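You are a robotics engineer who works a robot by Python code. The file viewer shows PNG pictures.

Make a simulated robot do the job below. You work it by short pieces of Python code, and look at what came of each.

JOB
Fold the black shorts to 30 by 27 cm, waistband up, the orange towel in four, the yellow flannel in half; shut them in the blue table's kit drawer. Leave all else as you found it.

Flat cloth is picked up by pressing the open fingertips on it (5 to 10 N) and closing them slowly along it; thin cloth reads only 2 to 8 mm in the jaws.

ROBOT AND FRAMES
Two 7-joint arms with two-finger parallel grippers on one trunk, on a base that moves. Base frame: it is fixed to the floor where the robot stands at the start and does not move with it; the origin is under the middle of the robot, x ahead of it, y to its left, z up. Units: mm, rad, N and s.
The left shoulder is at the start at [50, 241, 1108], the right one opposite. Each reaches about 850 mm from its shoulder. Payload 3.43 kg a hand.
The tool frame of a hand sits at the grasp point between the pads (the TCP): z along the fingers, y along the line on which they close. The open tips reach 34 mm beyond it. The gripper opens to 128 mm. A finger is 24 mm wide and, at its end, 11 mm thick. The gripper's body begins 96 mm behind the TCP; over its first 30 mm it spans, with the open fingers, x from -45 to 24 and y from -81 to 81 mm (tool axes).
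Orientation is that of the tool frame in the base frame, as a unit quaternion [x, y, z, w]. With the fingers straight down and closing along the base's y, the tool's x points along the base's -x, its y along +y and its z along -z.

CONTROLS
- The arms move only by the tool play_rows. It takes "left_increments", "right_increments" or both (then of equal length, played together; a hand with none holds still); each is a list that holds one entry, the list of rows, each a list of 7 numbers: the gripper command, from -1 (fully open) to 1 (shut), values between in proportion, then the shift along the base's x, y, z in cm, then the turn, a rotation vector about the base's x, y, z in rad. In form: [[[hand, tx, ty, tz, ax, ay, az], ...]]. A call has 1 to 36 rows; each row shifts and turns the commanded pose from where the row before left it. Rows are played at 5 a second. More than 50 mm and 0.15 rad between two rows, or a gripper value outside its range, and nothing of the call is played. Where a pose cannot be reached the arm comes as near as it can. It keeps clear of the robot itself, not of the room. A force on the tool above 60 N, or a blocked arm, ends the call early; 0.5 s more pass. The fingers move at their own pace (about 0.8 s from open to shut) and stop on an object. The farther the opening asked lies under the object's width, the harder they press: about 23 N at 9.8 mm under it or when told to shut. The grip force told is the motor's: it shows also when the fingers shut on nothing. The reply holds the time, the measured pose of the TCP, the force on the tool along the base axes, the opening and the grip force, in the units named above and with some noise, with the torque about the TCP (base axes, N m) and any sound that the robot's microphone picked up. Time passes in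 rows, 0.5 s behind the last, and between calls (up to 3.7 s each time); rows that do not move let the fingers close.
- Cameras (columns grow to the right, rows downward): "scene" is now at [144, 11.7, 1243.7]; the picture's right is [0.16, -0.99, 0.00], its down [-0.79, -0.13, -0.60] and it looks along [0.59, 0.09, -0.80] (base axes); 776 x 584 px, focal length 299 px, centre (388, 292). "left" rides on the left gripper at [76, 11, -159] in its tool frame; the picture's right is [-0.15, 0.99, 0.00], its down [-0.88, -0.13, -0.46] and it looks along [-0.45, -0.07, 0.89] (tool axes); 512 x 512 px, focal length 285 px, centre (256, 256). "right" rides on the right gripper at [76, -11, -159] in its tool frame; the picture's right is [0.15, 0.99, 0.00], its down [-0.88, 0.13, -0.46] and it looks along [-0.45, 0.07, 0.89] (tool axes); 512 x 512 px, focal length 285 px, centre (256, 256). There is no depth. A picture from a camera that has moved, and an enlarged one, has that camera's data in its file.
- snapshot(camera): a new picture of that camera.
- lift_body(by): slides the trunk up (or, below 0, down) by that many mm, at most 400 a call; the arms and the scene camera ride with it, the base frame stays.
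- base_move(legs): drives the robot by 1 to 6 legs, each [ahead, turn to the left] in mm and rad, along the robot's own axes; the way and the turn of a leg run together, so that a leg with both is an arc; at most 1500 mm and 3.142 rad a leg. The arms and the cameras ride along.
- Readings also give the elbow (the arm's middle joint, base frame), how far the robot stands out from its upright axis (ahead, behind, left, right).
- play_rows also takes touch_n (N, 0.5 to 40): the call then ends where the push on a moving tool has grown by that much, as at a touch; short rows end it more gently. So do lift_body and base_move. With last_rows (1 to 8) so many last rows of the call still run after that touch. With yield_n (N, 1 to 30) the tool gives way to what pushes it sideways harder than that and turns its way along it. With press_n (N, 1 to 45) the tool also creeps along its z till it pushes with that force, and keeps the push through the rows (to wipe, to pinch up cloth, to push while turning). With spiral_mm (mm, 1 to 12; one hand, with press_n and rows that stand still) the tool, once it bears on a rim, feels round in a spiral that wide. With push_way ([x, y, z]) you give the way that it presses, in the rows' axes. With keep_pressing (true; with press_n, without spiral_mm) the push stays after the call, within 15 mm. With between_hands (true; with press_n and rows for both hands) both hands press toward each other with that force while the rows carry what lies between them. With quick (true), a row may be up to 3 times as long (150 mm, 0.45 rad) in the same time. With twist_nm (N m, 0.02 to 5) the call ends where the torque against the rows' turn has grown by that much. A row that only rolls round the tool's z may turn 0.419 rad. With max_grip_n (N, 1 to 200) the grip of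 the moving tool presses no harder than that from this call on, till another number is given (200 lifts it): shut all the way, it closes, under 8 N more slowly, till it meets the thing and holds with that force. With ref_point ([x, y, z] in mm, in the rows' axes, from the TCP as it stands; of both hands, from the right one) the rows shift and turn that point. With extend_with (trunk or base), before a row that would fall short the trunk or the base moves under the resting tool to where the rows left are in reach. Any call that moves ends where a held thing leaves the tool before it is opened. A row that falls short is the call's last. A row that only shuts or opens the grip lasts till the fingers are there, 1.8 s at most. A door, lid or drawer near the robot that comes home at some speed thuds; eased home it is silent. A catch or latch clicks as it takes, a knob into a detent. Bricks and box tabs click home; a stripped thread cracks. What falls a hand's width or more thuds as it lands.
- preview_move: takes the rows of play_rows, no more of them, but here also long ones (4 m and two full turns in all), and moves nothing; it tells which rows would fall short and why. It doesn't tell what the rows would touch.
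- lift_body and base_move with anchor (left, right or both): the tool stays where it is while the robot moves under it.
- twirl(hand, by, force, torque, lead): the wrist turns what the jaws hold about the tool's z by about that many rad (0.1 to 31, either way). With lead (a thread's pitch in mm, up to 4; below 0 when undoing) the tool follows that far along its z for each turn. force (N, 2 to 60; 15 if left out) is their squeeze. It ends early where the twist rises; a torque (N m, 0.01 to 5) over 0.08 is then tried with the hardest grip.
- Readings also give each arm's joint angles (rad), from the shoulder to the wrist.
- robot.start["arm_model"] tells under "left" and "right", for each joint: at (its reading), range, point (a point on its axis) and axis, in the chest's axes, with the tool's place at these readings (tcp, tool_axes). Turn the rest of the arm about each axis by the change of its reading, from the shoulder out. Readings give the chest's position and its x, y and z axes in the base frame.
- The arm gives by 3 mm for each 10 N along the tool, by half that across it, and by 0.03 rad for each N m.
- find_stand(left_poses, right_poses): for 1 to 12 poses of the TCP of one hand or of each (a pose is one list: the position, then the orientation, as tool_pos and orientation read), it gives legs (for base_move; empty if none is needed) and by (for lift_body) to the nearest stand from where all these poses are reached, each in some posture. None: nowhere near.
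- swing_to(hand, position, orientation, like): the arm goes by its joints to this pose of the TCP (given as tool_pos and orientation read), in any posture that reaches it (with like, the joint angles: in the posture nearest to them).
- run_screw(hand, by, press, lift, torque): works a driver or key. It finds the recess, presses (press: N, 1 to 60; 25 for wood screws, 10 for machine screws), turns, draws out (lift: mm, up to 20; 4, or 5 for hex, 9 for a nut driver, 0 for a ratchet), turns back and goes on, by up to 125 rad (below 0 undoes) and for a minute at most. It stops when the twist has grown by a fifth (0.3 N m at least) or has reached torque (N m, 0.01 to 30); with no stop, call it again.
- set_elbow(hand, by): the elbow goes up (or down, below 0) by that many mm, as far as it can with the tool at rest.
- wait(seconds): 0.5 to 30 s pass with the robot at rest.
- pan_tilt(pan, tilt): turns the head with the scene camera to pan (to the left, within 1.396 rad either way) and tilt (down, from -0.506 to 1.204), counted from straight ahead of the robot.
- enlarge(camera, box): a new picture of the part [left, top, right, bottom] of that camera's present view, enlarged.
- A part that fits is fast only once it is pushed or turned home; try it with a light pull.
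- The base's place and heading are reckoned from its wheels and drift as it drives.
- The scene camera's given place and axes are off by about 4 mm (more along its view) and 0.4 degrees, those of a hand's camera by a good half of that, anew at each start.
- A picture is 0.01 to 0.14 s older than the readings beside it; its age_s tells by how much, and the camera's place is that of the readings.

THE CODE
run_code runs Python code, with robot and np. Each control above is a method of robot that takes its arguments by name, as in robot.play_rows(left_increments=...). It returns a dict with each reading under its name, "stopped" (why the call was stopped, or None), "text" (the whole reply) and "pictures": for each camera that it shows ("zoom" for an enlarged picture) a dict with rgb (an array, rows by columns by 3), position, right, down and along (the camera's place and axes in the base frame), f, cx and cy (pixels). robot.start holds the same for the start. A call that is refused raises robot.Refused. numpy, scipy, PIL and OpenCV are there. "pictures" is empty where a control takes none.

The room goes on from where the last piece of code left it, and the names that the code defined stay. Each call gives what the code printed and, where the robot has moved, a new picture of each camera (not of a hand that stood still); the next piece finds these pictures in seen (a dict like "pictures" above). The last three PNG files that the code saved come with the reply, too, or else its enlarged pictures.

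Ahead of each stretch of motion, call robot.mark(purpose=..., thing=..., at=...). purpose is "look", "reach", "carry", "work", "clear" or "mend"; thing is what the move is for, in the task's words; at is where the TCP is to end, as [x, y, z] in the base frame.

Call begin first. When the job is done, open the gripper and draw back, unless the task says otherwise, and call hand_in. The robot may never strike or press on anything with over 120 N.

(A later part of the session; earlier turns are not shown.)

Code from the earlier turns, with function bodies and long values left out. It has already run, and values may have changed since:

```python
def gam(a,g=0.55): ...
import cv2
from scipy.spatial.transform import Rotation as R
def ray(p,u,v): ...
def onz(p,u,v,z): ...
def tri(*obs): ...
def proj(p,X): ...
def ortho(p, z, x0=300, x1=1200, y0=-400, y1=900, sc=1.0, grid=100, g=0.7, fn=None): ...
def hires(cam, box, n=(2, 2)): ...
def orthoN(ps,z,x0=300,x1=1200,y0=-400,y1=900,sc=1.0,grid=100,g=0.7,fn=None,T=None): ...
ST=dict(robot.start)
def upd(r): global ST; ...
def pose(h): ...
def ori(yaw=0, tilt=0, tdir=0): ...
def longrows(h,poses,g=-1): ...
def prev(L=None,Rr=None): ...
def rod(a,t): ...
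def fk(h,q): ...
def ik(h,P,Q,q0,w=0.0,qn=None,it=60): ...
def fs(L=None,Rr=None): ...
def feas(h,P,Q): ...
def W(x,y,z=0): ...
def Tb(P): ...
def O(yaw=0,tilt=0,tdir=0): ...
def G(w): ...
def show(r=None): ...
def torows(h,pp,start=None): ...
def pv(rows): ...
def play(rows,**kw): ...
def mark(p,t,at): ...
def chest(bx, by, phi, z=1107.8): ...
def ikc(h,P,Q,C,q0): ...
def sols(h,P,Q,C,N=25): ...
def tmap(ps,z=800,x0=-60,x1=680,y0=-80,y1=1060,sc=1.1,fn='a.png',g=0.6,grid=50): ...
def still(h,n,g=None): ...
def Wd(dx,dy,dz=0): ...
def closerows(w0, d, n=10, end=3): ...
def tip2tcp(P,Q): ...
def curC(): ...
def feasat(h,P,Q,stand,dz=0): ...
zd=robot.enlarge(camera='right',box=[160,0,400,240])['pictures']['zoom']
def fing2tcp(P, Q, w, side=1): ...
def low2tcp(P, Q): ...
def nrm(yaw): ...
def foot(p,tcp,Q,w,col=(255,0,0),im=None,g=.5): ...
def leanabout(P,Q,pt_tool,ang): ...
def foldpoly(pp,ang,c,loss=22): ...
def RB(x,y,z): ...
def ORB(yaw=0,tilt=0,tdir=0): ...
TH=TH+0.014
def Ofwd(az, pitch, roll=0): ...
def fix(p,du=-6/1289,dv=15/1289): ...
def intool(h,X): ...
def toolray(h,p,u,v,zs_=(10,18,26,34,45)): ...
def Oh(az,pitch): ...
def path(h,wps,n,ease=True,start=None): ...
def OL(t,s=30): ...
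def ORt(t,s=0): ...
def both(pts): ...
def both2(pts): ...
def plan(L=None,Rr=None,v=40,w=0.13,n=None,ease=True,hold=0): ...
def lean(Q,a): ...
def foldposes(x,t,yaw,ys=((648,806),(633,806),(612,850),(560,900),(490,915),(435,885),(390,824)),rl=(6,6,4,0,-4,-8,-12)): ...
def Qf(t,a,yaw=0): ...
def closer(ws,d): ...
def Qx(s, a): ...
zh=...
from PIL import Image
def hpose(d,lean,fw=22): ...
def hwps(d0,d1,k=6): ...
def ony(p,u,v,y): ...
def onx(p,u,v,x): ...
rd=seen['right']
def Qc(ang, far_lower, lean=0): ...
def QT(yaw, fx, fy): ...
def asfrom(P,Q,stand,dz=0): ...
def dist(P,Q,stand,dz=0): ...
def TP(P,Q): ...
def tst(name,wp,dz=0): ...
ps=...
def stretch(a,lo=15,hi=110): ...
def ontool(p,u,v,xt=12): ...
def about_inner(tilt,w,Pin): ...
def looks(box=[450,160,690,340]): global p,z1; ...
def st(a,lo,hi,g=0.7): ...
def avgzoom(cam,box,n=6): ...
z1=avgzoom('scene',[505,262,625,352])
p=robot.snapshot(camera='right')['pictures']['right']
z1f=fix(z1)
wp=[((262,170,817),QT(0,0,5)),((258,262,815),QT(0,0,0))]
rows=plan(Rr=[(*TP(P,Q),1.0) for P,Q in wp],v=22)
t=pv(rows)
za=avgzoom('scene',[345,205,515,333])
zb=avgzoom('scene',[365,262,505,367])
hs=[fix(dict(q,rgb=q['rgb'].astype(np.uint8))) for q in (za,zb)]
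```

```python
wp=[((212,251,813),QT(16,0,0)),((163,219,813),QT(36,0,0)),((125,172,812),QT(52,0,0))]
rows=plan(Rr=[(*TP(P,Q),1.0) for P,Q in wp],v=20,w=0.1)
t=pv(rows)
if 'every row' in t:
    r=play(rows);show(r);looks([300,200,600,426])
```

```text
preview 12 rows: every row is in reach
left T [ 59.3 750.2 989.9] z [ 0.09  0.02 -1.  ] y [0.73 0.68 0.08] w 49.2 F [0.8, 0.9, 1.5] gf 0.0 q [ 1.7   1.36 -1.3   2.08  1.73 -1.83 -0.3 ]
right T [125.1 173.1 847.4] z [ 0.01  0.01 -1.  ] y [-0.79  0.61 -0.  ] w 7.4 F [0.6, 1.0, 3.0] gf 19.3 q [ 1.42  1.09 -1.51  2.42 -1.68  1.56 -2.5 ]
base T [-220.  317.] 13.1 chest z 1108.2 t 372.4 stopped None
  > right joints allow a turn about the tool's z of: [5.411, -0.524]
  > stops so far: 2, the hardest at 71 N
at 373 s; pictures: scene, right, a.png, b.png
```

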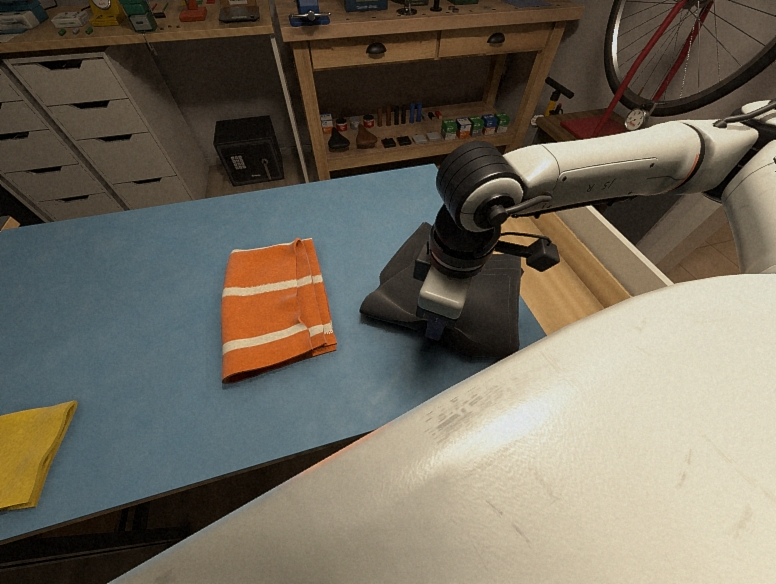

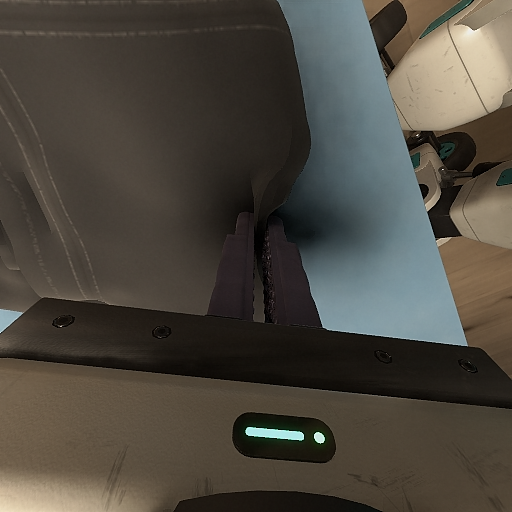

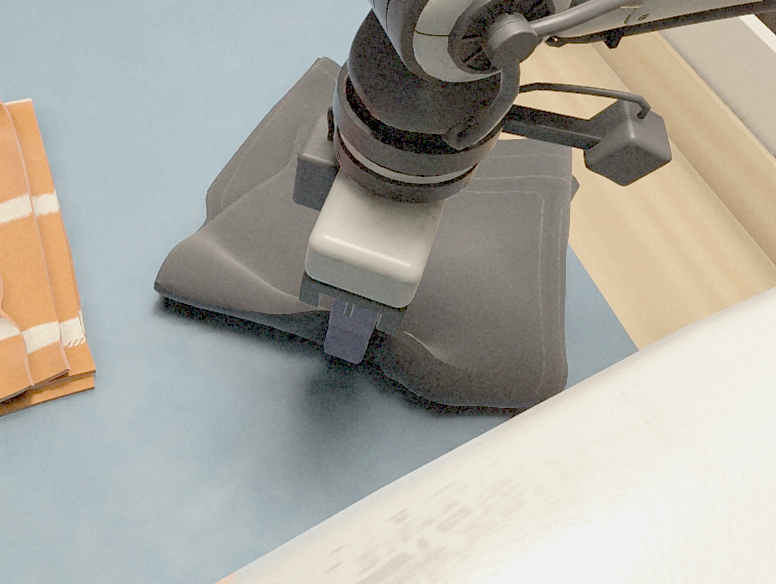

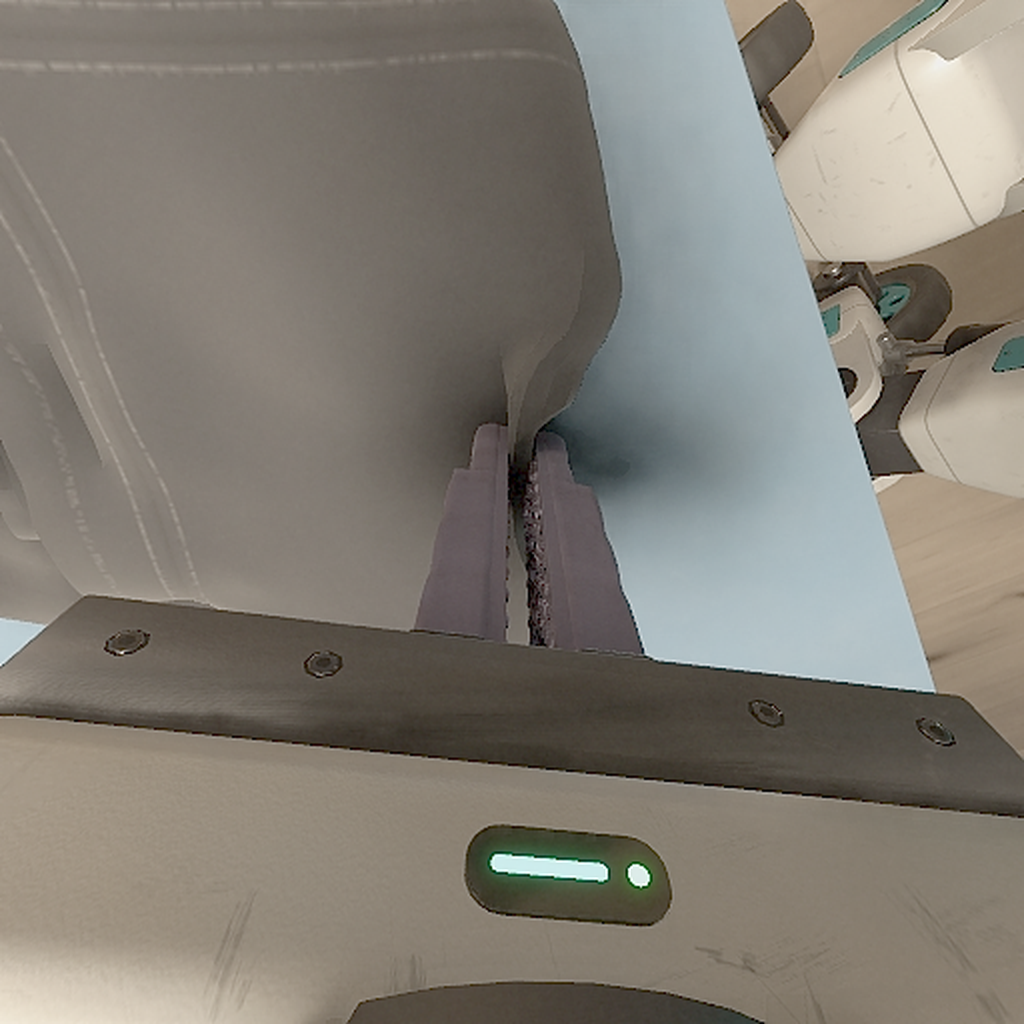

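```python
Qe=QT(76,0,0)
wps=[(*TP((136,166,811),Qe),1.0)]
rows=plan(Rr=wps,v=20,w=0.11)
rows['right']+=[[G(24),0,0,0,0,0,0],[G(44),0,0,0,0,0,0]]
t=pv(rows)
if 'every row' in t:
    r=play(rows)
    rows=plan(Rr=[(*TP((132,164,860),Qe),G(46)),(*TP((150,120,915),QT(45,0,0)),G(56))],v=36)
    mark('clear','black shorts',W(150,120,949))
    r=play(rows);show(r);looks([300,200,600,426])
```

```text
preview 7 rows: every row is in reach
left T [ 59.6 749.9 990.1] z [ 0.09  0.02 -1.  ] y [0.73 0.68 0.08] w 49.2 F [0.5, 0.9, 1.8] gf 0.0 q [ 1.7   1.36 -1.3   2.08  1.73 -1.84 -0.3 ]
right T [150.8 119.1 948.1] z [-0.01  0.01 -1.  ] y [-0.7   0.71  0.01] w 55.2 F [0.9, 1.2, -0.6] gf 0.1 q [ 1.65  1.25 -1.35  2.32 -1.34  1.76 -2.6 ]
base T [-220.  317.] 13.1 chest z 1107.8 t 376.3 stopped None
  > right joints allow a turn about the tool's z of: [5.585, -0.349]
  > stops so far: 2, the hardest at 71 N
at 376 s; pictures: scene, right, a.png, b.png
```

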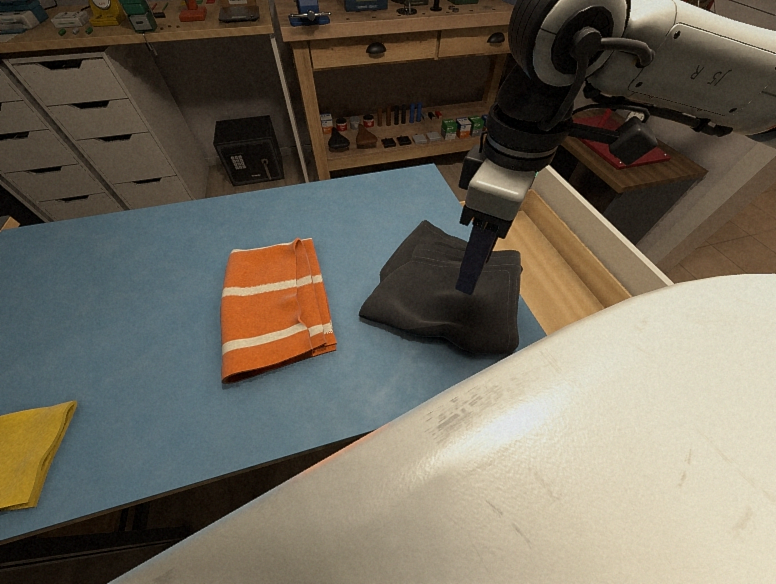

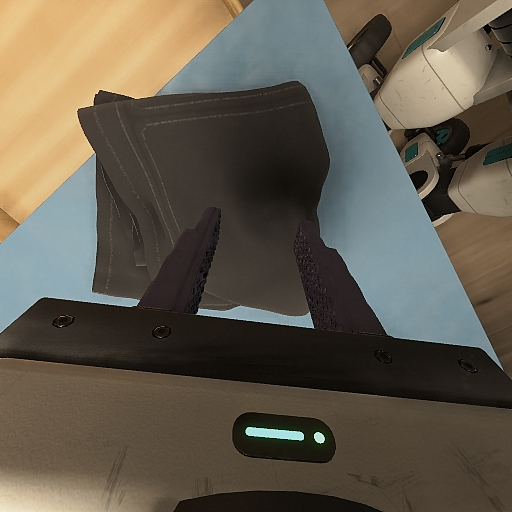

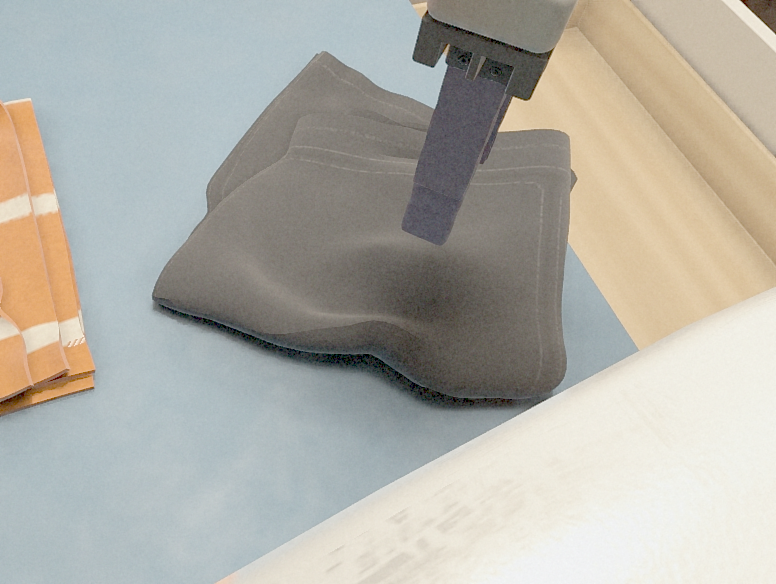

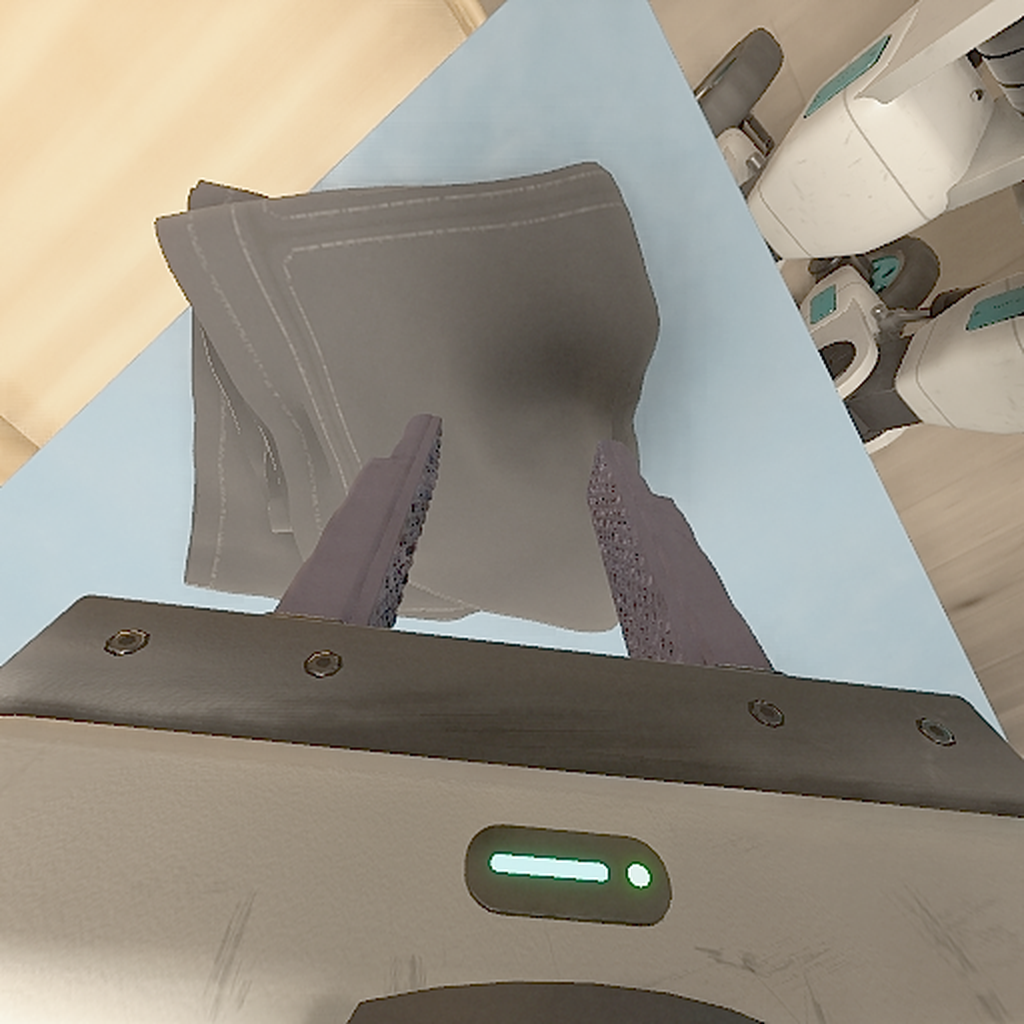

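```python
za=avgzoom('scene',[345,210,545,361],3);za=fix(dict(za,rgb=za['rgb'].astype(np.uint8)))
ph=robot.snapshot(camera='right')['pictures']['right']
tmap([za],z=815,x0=-10,x1=430,y0=-80,y1=380,sc=2.0,fn='a.png',g=0.5)
tmap([ph],z=815,x0=-10,x1=430,y0=-80,y1=380,sc=2.0,fn='b.png',g=0.5)
A=np.array(Image.open('a.png'));B=np.array(Image.open('b.png'));Image.fromarray(np.hstack([A,B])).save('a.png')
import os;os.remove('b.png')
for n,a,b in (('waist L',(566,132),(158,218)),('crease L',(556,388),(598,163)),('crease R',(154,297),(612,628)),('hem R',(322,53),(186,583)),('hem L',(577,180),(200,181)),('waist stitch corner',(540,185),(286,255))):
    X,e=tri((fix(z1),*a),(ph,b[0]/2,b[1]/2));print(n,Tb(X).round(),e)
```

```text
waist L [223. -28. 842.] [np.float64(3.8), np.float64(3.8)]
crease L [ 60.  64. 812.] [np.float64(0.9), np.float64(0.9)]
crease R [192. 286. 811.] [np.float64(2.3), np.float64(2.3)]
hem R [387.  97. 810.] [np.float64(0.6), np.float64(0.6)]
hem L [208. -39. 807.] [np.float64(0.4), np.float64(0.4)]
waist stitch corner [191.  11. 835.] [np.float64(0.9), np.float64(0.9)]
at 376 s; pictures: a.png
```

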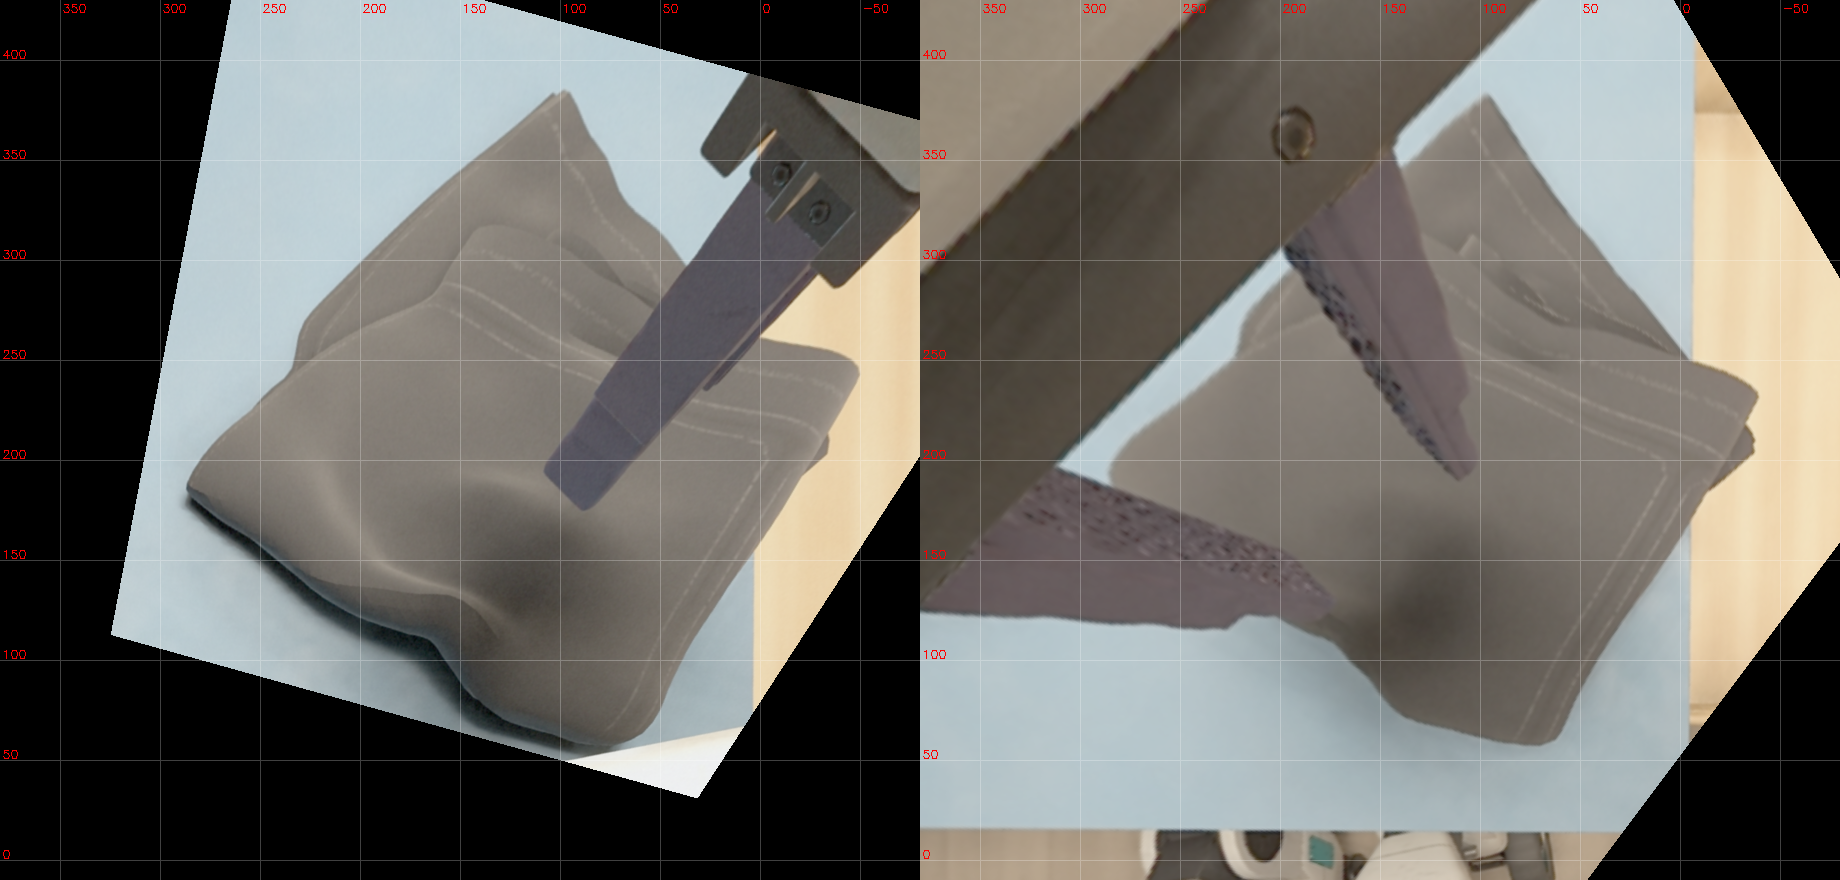

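```python
print('elbows',Tb(ST['right_elbow']).round(),Tb(ST['left_elbow']).round(),ST['stands out'])
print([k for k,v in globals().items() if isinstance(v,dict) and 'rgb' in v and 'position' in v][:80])
mark('look','room beside the right elbow',pose('right')[0])
r=upd(robot.pan_tilt(pan=-1.39,tilt=0.25))
```

```text
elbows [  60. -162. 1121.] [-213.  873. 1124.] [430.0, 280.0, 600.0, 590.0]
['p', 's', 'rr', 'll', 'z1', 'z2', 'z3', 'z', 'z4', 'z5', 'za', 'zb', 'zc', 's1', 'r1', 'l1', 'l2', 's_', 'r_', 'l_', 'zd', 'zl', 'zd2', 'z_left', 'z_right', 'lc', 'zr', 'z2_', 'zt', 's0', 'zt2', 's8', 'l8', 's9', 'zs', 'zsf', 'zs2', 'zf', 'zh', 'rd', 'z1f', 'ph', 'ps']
at 378 s; pictures: scene
```

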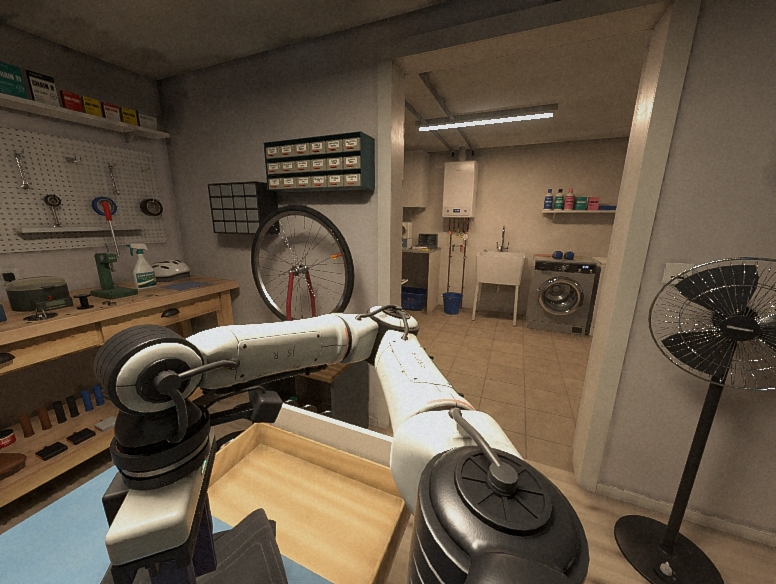

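```python
ims=[]
for nm in ('rd','ps','ph','zd','zd2','zh'):
    q=globals()[nm];a=gam(np.asarray(q['rgb']).astype(np.uint8),0.55);a=np.array(Image.fromarray(a).resize((512,512)))
    cv2.putText(a,nm,(5,20),0,0.7,(255,0,0),2);ims.append(a);print(nm,Tb(q['position']).round(),q['rgb'].shape)
Image.fromarray(np.vstack([np.hstack(ims[:3]),np.hstack(ims[3:])])).save('a.png')
print(robot.start['text'][:1500])
```

```text
rd [ 256. -169. 1042.] (512, 512, 3)
ps [ 285. -184. 1073.] (512, 512, 3)
ph [ 105.   56. 1108.] (512, 512, 3)
zd [ 184. -153.  991.] (512, 512, 3)
zd2 [  74. -220.  991.] (512, 512, 3)
zh [ 243. -156.  906.] (512, 512, 3)
t: 0.0
left_tool_pos: [465.2, 398.3, 949.7]
left_orientation: [0.001, 1.0, 0.001, -0.001]
left_ft_force: [0.0, 0.0, 0.0]
left_wrist_torque: [0.0, 0.0, 0.0]
left_width: 127.9
left_gripper_force: 0.1
left_joint angles: [-0.686, 2.201, 0.557, 1.614, 2.046, -1.344, 0.361]
left_elbow: [184.0, 486.0, 1245.0]
right_tool_pos: [372.3, 11.3, 1030.0]
right_orientation: [-0.001, 1.0, 0.0, 0.0]
right_ft_force: [0.0, 0.0, 0.0]
right_wrist_torque: [0.0, 0.0, 0.0]
right_width: 127.9
right_gripper_force: 0.1
right_joint angles: [1.951, 0.202, -1.487, 1.672, -1.18, 1.686, -1.635]
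right_elbow: [335.0, -284.0, 1224.0]
trunk travel left (down, up): [-279.0, 122.0]
robot x, y, heading: [-0.2, 3.6, -0.002]
stands out: [510.0, 280.0, 560.0, 340.0]
chest position: [-0.0, 0.0, 1107.8]
chest axes: [[1.0, 0.0, 0.0], [0.0, 1.0, 0.0], [0.0, 0.0, 1.0]]
head pan, tilt: [0.157, 0.925]
at 378 s; pictures: a.png
```

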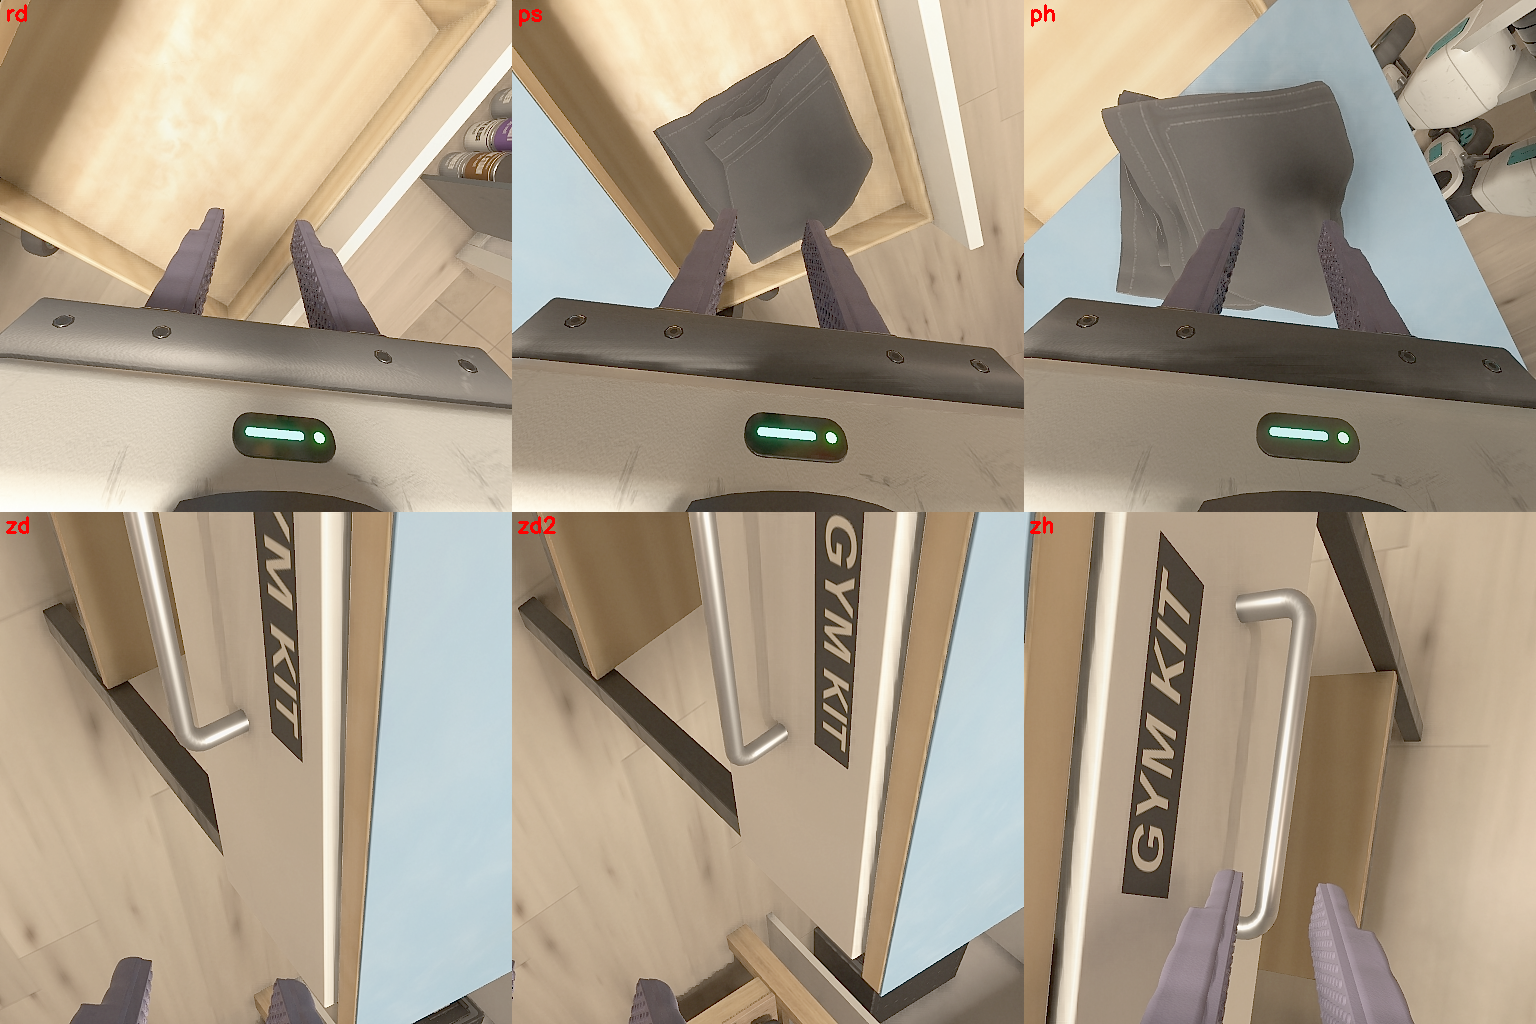

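```python
def rf(X):
    o,Rb=curC();return Rb.inv().apply(np.array(X)-o).round()
for nm,q,u,v in (('rd',rd,35,243),('rd front',rd,30,256),('ps',ps,255,295),('ps2',ps,510,268),('ph wheel',ph,368,38),('ph wheel top',ph,378,15),('ph wheel2',ph,452,138)):
    X=onz(q,u,v,70);print(nm,Tb(X).round(),'robot frame',rf(X))
print('far leg foot',Tb(onz(zh,387,229,0)).round(),Tb(onz(zd,52,95,0)).round(),'shelf far corner',[Tb(onz(zh,372,160,z)).round() for z in (150,200,250)],'shelf near',[Tb(onz(zh,250,462,z)).round() for z in (150,200,250)])
im=Image.fromarray(gam(ps['rgb'],0.5)).crop((170,240,330,340)).resize((1120,700),Image.LANCZOS);im.save('a.png')
```

```text
rd [-330.  138.   70.] robot frame [-147. -149.   70.]
rd front [-380.  132.   70.] robot frame [-198. -143.   70.]
ps [-344.  137.   70.] robot frame [-162. -147.   70.]
ps2 [-688. -847.   70.] robot frame [ -719. -1027.    70.]
ph wheel [-279.  112.   70.] robot frame [-104. -186.   70.]
ph wheel top [-326.   81.   70.] robot frame [-157. -206.   70.]
ph wheel2 [-383.  532.   70.] robot frame [-110.  247.   70.]
far leg foot [571.  23.   0.] [574.  14.   0.] shelf far corner [array([619.,  31., 150.]), array([594.,  19., 200.]), array([569.,   6., 250.])] shelf near [array([131., 162., 150.]), array([139., 141., 200.]), array([146., 120., 250.])]
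at 378 s; pictures: a.png
```

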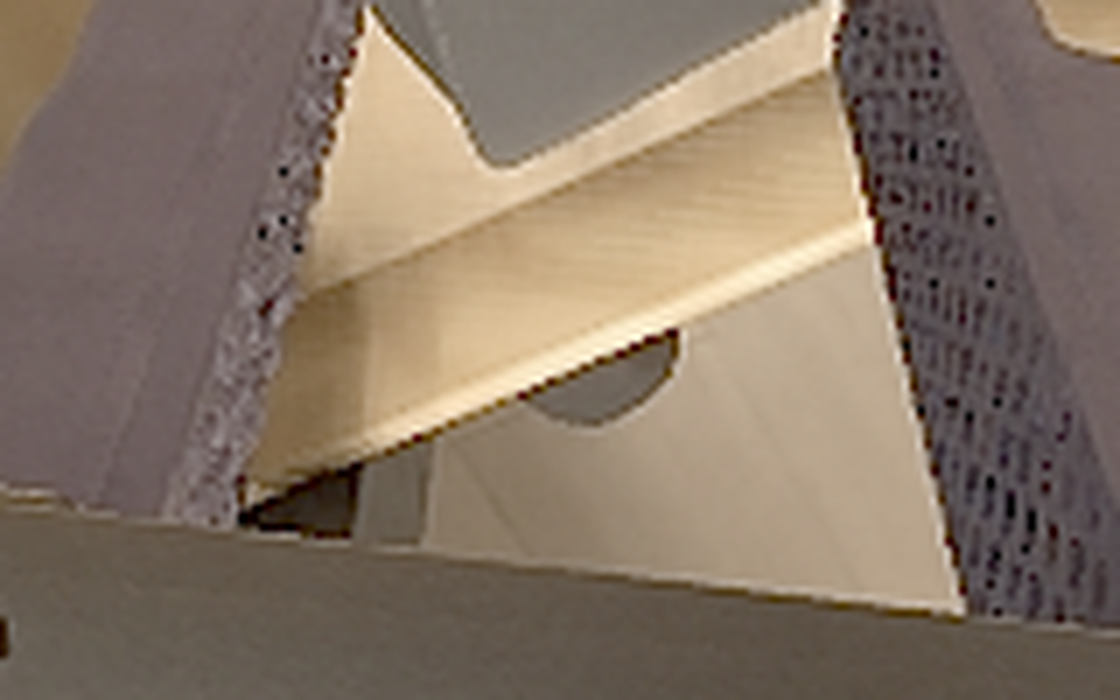

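```python
mark('look','floor behind the base',pose('right')[0])
r=upd(robot.pan_tilt(pan=1.39,tilt=0.45))
```

```text
at 381 s; pictures: scene
```

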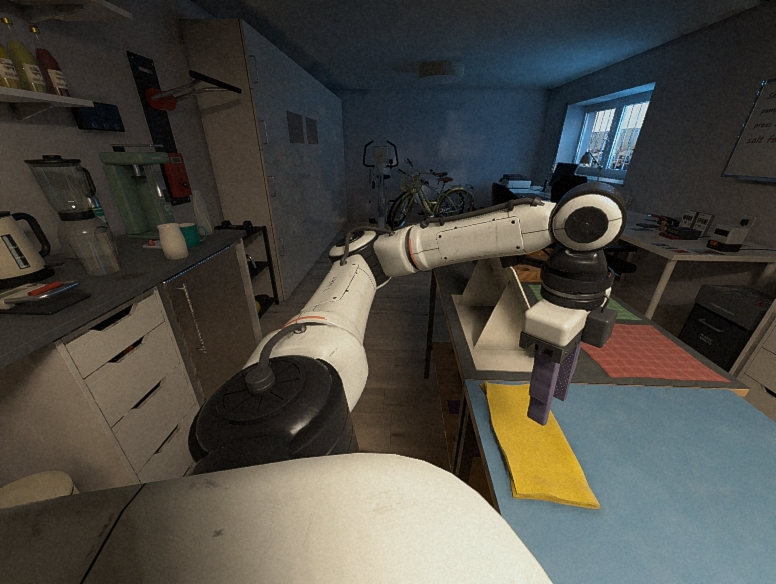

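```python
pc=seen['scene']
for z in (850,900,950):
    print(z,[Tb(onz(pc,u,v,z)).round()[:2] for u,v in ((243,237),(160,290),(0,366))],'items',[Tb(onz(pc,u,v,z)).round()[:2] for u,v in ((178,259),(105,272),(40,280),(85,297))])
print('floor',[Tb(onz(pc,u,v,0)).round()[:2] for u,v in ((283,303),(325,250),(165,470))],'bin',[Tb(onz(pc,75,485,z)).round()[:2] for z in (300,450,600)])
```

```text
850 [array([-1011.,  1967.]), array([-970., 1303.]), array([-1037.,   908.])] items [array([-1121.,  1608.]), array([-1302.,  1450.]), array([-1469.,  1364.]), array([-1173.,  1240.])]
900 [array([-912., 1790.]), array([-876., 1202.]), array([-935.,  853.])] items [array([-1010.,  1472.]), array([-1170.,  1332.]), array([-1318.,  1256.]), array([-1056.,  1147.])]
950 [array([-814., 1612.]), array([-783., 1101.]), array([-834.,  797.])] items [array([-899., 1336.]), array([-1038.,  1214.]), array([-1167.,  1148.]), array([-939., 1053.])]
floor [array([-1231.,  2803.]), array([-1218.,  4380.]), array([-1181.,  1226.])] bin [array([-1197.,   977.]), array([-1039.,   893.]), array([-880.,  809.])]
at 381 s; pictures: none, as the robot has not moved
```

```python
def QR(yaw,fx,fy):  # like QT, in the robot's frame
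    return curC()[1]*R.from_euler('z',-TH)*QT(yaw,fx,fy)
Lw=[(RB(480,230,1000),QR(-105,0,0),G(52)),(RB(545,70,965),QR(-149,6,-4),G(56))]
Rw=[(RB(350,-200,960),QR(-45,0,0),G(56)),(RB(405,-150,950),QR(-119,6,4),G(56))]
rows=plan(L=Lw,Rr=Rw,v=45,w=0.148,ease=False)
t=pv(rows)
if 'every row' in t:
    mark('mend','black shorts',W(87,93,900))
    r=play(rows);show(r)
    print('elbows',Tb(ST['right_elbow']).round(),Tb(ST['left_elbow']).round(),ST['stands out'])
```

```text
preview 18 rows: every row is in reach
left T [295.6 508.1 965. ] z [ 0.12 -0.04 -0.99] y [ 0.69 -0.72  0.11] w 55.2 F [1.1, 1.5, 2.3] gf 0.0 q [ 1.68  0.33 -1.44  1.33  1.58 -1.64 -1.6 ]
right T [208.9 262.8 950.2] z [ 0.08  0.09 -0.99] y [ 0.96 -0.28  0.05] w 55.2 F [1.1, -1.2, -3.0] gf 0.0 q [ 1.77  0.78 -1.54  2.05 -1.44  1.56  0.21]
base T [-220.  317.] 13.1 chest z 1107.2 t 385.1 stopped None
  > left joints allow a turn about the tool's z of: [1.396, -4.538]
  > right joints allow a turn about the tool's z of: [2.793, -3.142]
  > stops so far: 2, the hardest at 71 N
elbows [ 152.  -55. 1154.] [  45.  711. 1143.] [620.0, 280.0, 390.0, 500.0]
at 385 s; pictures: scene, right, left
```

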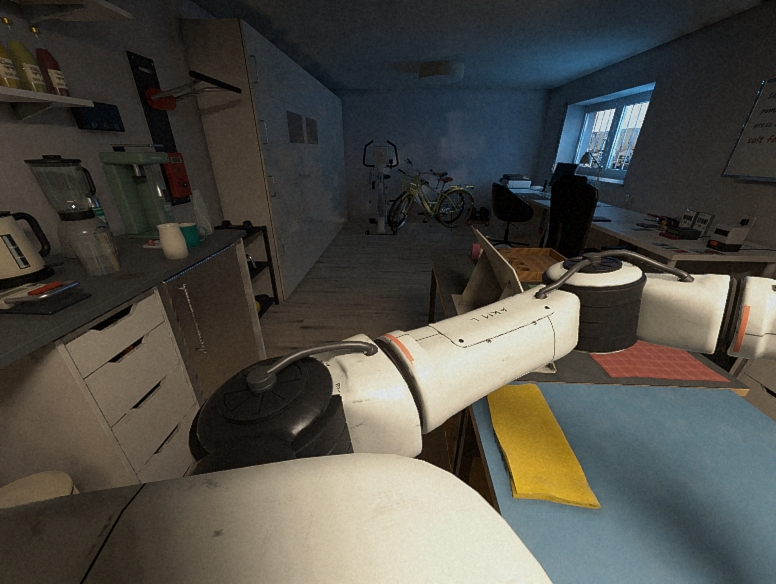

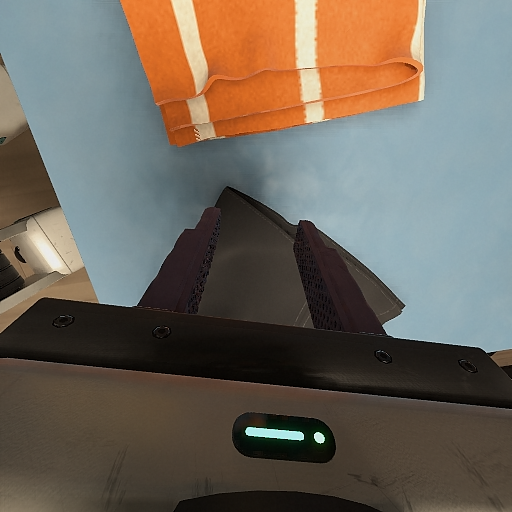

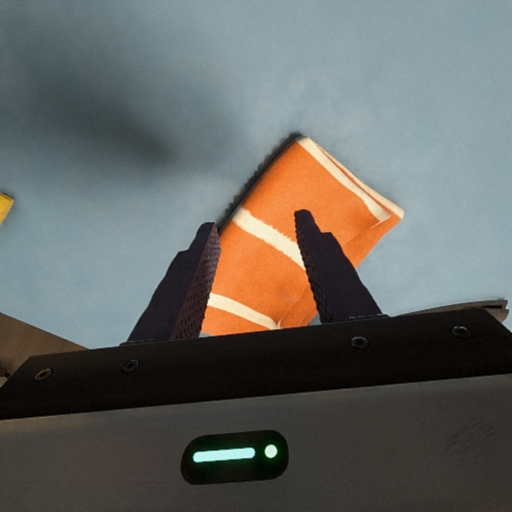

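```python
b=ST['robot x, y, heading'];B=Tb([b[0],b[1],0]);phi=b[2]-TH
tg=np.array([-335,30.]);d=B[:2]-tg;hd=np.arctan2(d[1],d[0])
legs=[[0,float(hd-phi)],[-float(np.linalg.norm(d)),0],[0,float(np.radians(20)-hd)]];print(legs)
r=upd(robot.base_move(legs=legs));show(r)
r=upd(robot.pan_tilt(pan=-0.3,tilt=0.95))
```

```text
[[0, 0.9605770495260808], [-308.93318341993495, 0], [0, -0.8395111991272148]]
left T [152.9 309.1 964.8] z [ 0.12 -0.02 -0.99] y [ 0.8  -0.59  0.11] w 55.2 F [-0.5, 0.7, 3.4] gf 0.1 q [ 1.68  0.33 -1.44  1.33  1.58 -1.64 -1.6 ]
right T [109.1  52.6 950. ] z [ 0.06  0.11 -0.99] y [ 0.99 -0.11  0.05] w 55.2 F [2.4, -0.2, -3.0] gf 0.2 q [ 1.77  0.79 -1.54  2.05 -1.44  1.56  0.21]
base T [-324.   36.] 22.8 chest z 1107.2 t 392.1 stopped None
  > stops so far: 2, the hardest at 71 N
at 394 s; pictures: scene, right, left
```

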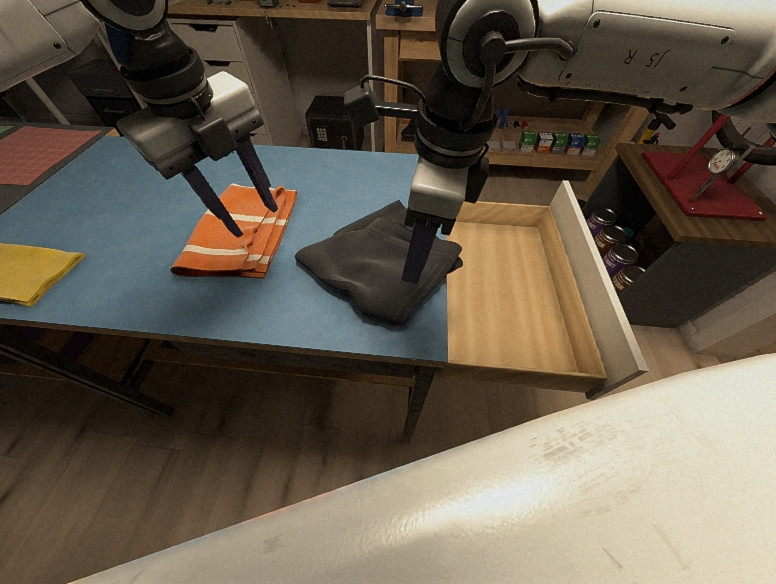

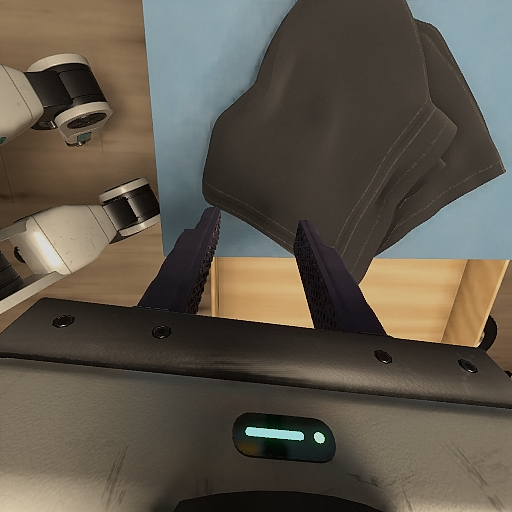

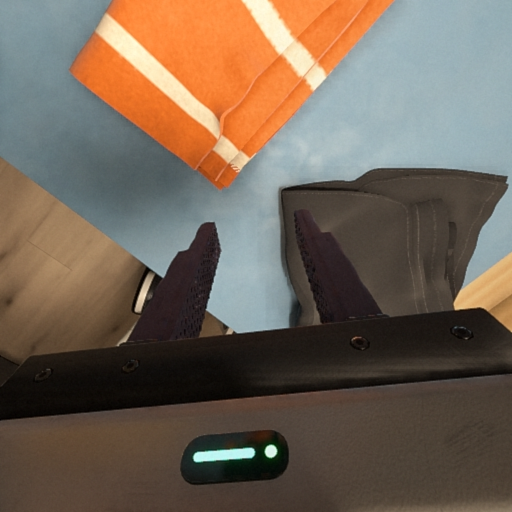

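```python
pr=seen['right'];pl=seen['left'];sc=fix(seen['scene'])
def edgefit(p,pts,z=799):
    return np.array([Tb(onz(p,u,v,z))[:2] for u,v in pts])
def refine(p,pts,horiz):
    a=p['rgb'].astype(float);f=a[...,2]-a[...,0];out=[]
    for u,v in pts:
        if horiz: s=f[v-6:v+7,u-2:u+3].mean(1);g=np.abs(np.diff(s));i=g.argmax();w=g[max(i-1,0):i+2];out.append((u,v-6+0.5+(np.arange(max(i-1,0),max(i-1,0)+len(w))*w).sum()/w.sum()))
        else: s=f[v-2:v+3,u-6:u+7].mean(0);g=np.abs(np.diff(s));i=g.argmax();w=g[max(i-1,0):i+2];out.append((u-6+0.5+(np.arange(max(i-1,0),max(i-1,0)+len(w))*w).sum()/w.sum(),v))
    return out
print('R near',edgefit(pr,refine(pr,[(144,10),(149,80),(154,150),(161,240)],False)).round(1).tolist())
print('R right',edgefit(pr,refine(pr,[(170,257),(250,257),(400,259),(500,260)],True)).round(1).tolist())
print('L near',edgefit(pl,refine(pl,[(10,165),(70,212),(140,262)],True)).round(1).tolist())
print('S near',edgefit(sc,refine(sc,[(20,321),(200,339),(430,360)],True)).round(1).tolist())
print('S right',edgefit(sc,refine(sc,[(447,300),(447,350)],False)).round(1).tolist(),'far',edgefit(sc,refine(sc,[(300,148),(400,153)],True)).round(1).tolist())
print('old: ph near',edgefit(ph,refine(ph,[(329,10),(380,110),(450,250),(495,340)],False)).round(1).tolist())
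print('old: ph right',edgefit(ph,refine(ph,[(240,13),(180,72),(60,188),(10,236)],True)).round(1).tolist())
print('leg foot',Tb(onz(sc,406,442,0)).round(),'knees',[rf(onz(pr,u,v,z)) for u,v in ((160,205),(112,110)) for z in (400,500)])
print('drawer',[Tb(onz(sc,u,v,z)).round() for u,v,z in ((539,226,618),(578,371,618),(566,181,767),(647,369,767),(450,366,688))])
```

```text
R near [[13.0, 221.1], [12.9, 167.8], [12.9, 105.7], [12.4, 9.0]]
R right [[20.6, -6.2], [114.2, -10.3], [301.3, -10.8], [434.8, -10.8]]
L near [[11.2, 504.7], [10.5, 437.6], [9.8, 344.9]]
S near [[17.5, 717.8], [14.1, 396.7], [10.2, 19.3]]
S right [[128.9, -9.1], [30.7, -8.4]] far [[623.1, 394.6], [619.4, 109.2]]
old: ph near [[9.1, 35.5], [9.5, 129.3], [11.0, 317.5], [10.8, 500.2]]
old: ph right [[69.9, -8.1], [139.2, -8.5], [314.6, -10.2], [407.7, -11.1]]
leg foot [29. 16.  0.] knees [array([ 190., -152.,  400.]), array([ 222., -144.,  500.]), array([191.,  71., 400.]), array([223.,  48., 500.])]
drawer [array([ 565., -332.,  618.]), array([  97., -321.,  618.]), array([ 578., -346.,  767.]), array([  44., -343.,  767.]), array([ 52., -32., 688.])]
at 394 s; pictures: none, as the robot has not moved
```

```python
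QLg=QT(-129,2.9,-7.5);QRg=QT(-99,7.5,2.9)
TL=np.array([177,235.]);TR=np.array([87,98.])
rows=plan(L=[(*TP((*(TL+[-3,6]),862),QLg),G(56))],Rr=[(*TP((*(TR+[-6,-2]),868),QRg),G(56))],v=30)
t=pv(rows)
if 'every row' in t:
    mark('mend','black shorts',TP((*TR,806),QRg)[0])
    r=play(rows);show(r)
    pl=robot.snapshot(camera='left')['pictures']['left'];pr=robot.snapshot(camera='right')['pictures']['right']
    a=foot(pl,TP((*TL,805),QLg)[0],QLg,55);b=foot(pr,TP((*TR,805),QRg)[0],QRg,55)
    Image.fromarray(np.hstack([a,b])).resize((1800,900),Image.LANCZOS).save('a.png')
```

```text
preview 5 rows: every row is in reach
left T [171.6 244.8 895.7] z [ 0.05 -0.13 -0.99] y [ 0.77 -0.62  0.12] w 55.2 F [1.4, 0.8, 0.5] gf 0.1 q [ 1.54  0.18 -1.45  1.18  1.58 -1.55 -1.65]
right T [ 76.7  93.8 901.6] z [ 0.13  0.05 -0.99] y [ 0.98 -0.16  0.12] w 55.2 F [1.7, -0.8, 0.5] gf 0.1 q [ 1.71  0.59 -1.62  2.09 -1.6   1.53  0.48]
base T [-324.   36.] 22.8 chest z 1107.2 t 395.6 stopped None
  > left joints allow a turn about the tool's z of: [1.222, -4.712]
  > right joints allow a turn about the tool's z of: [2.443, -3.491]
  > stops so far: 2, the hardest at 71 N
at 396 s; pictures: scene, right, left, a.png
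```

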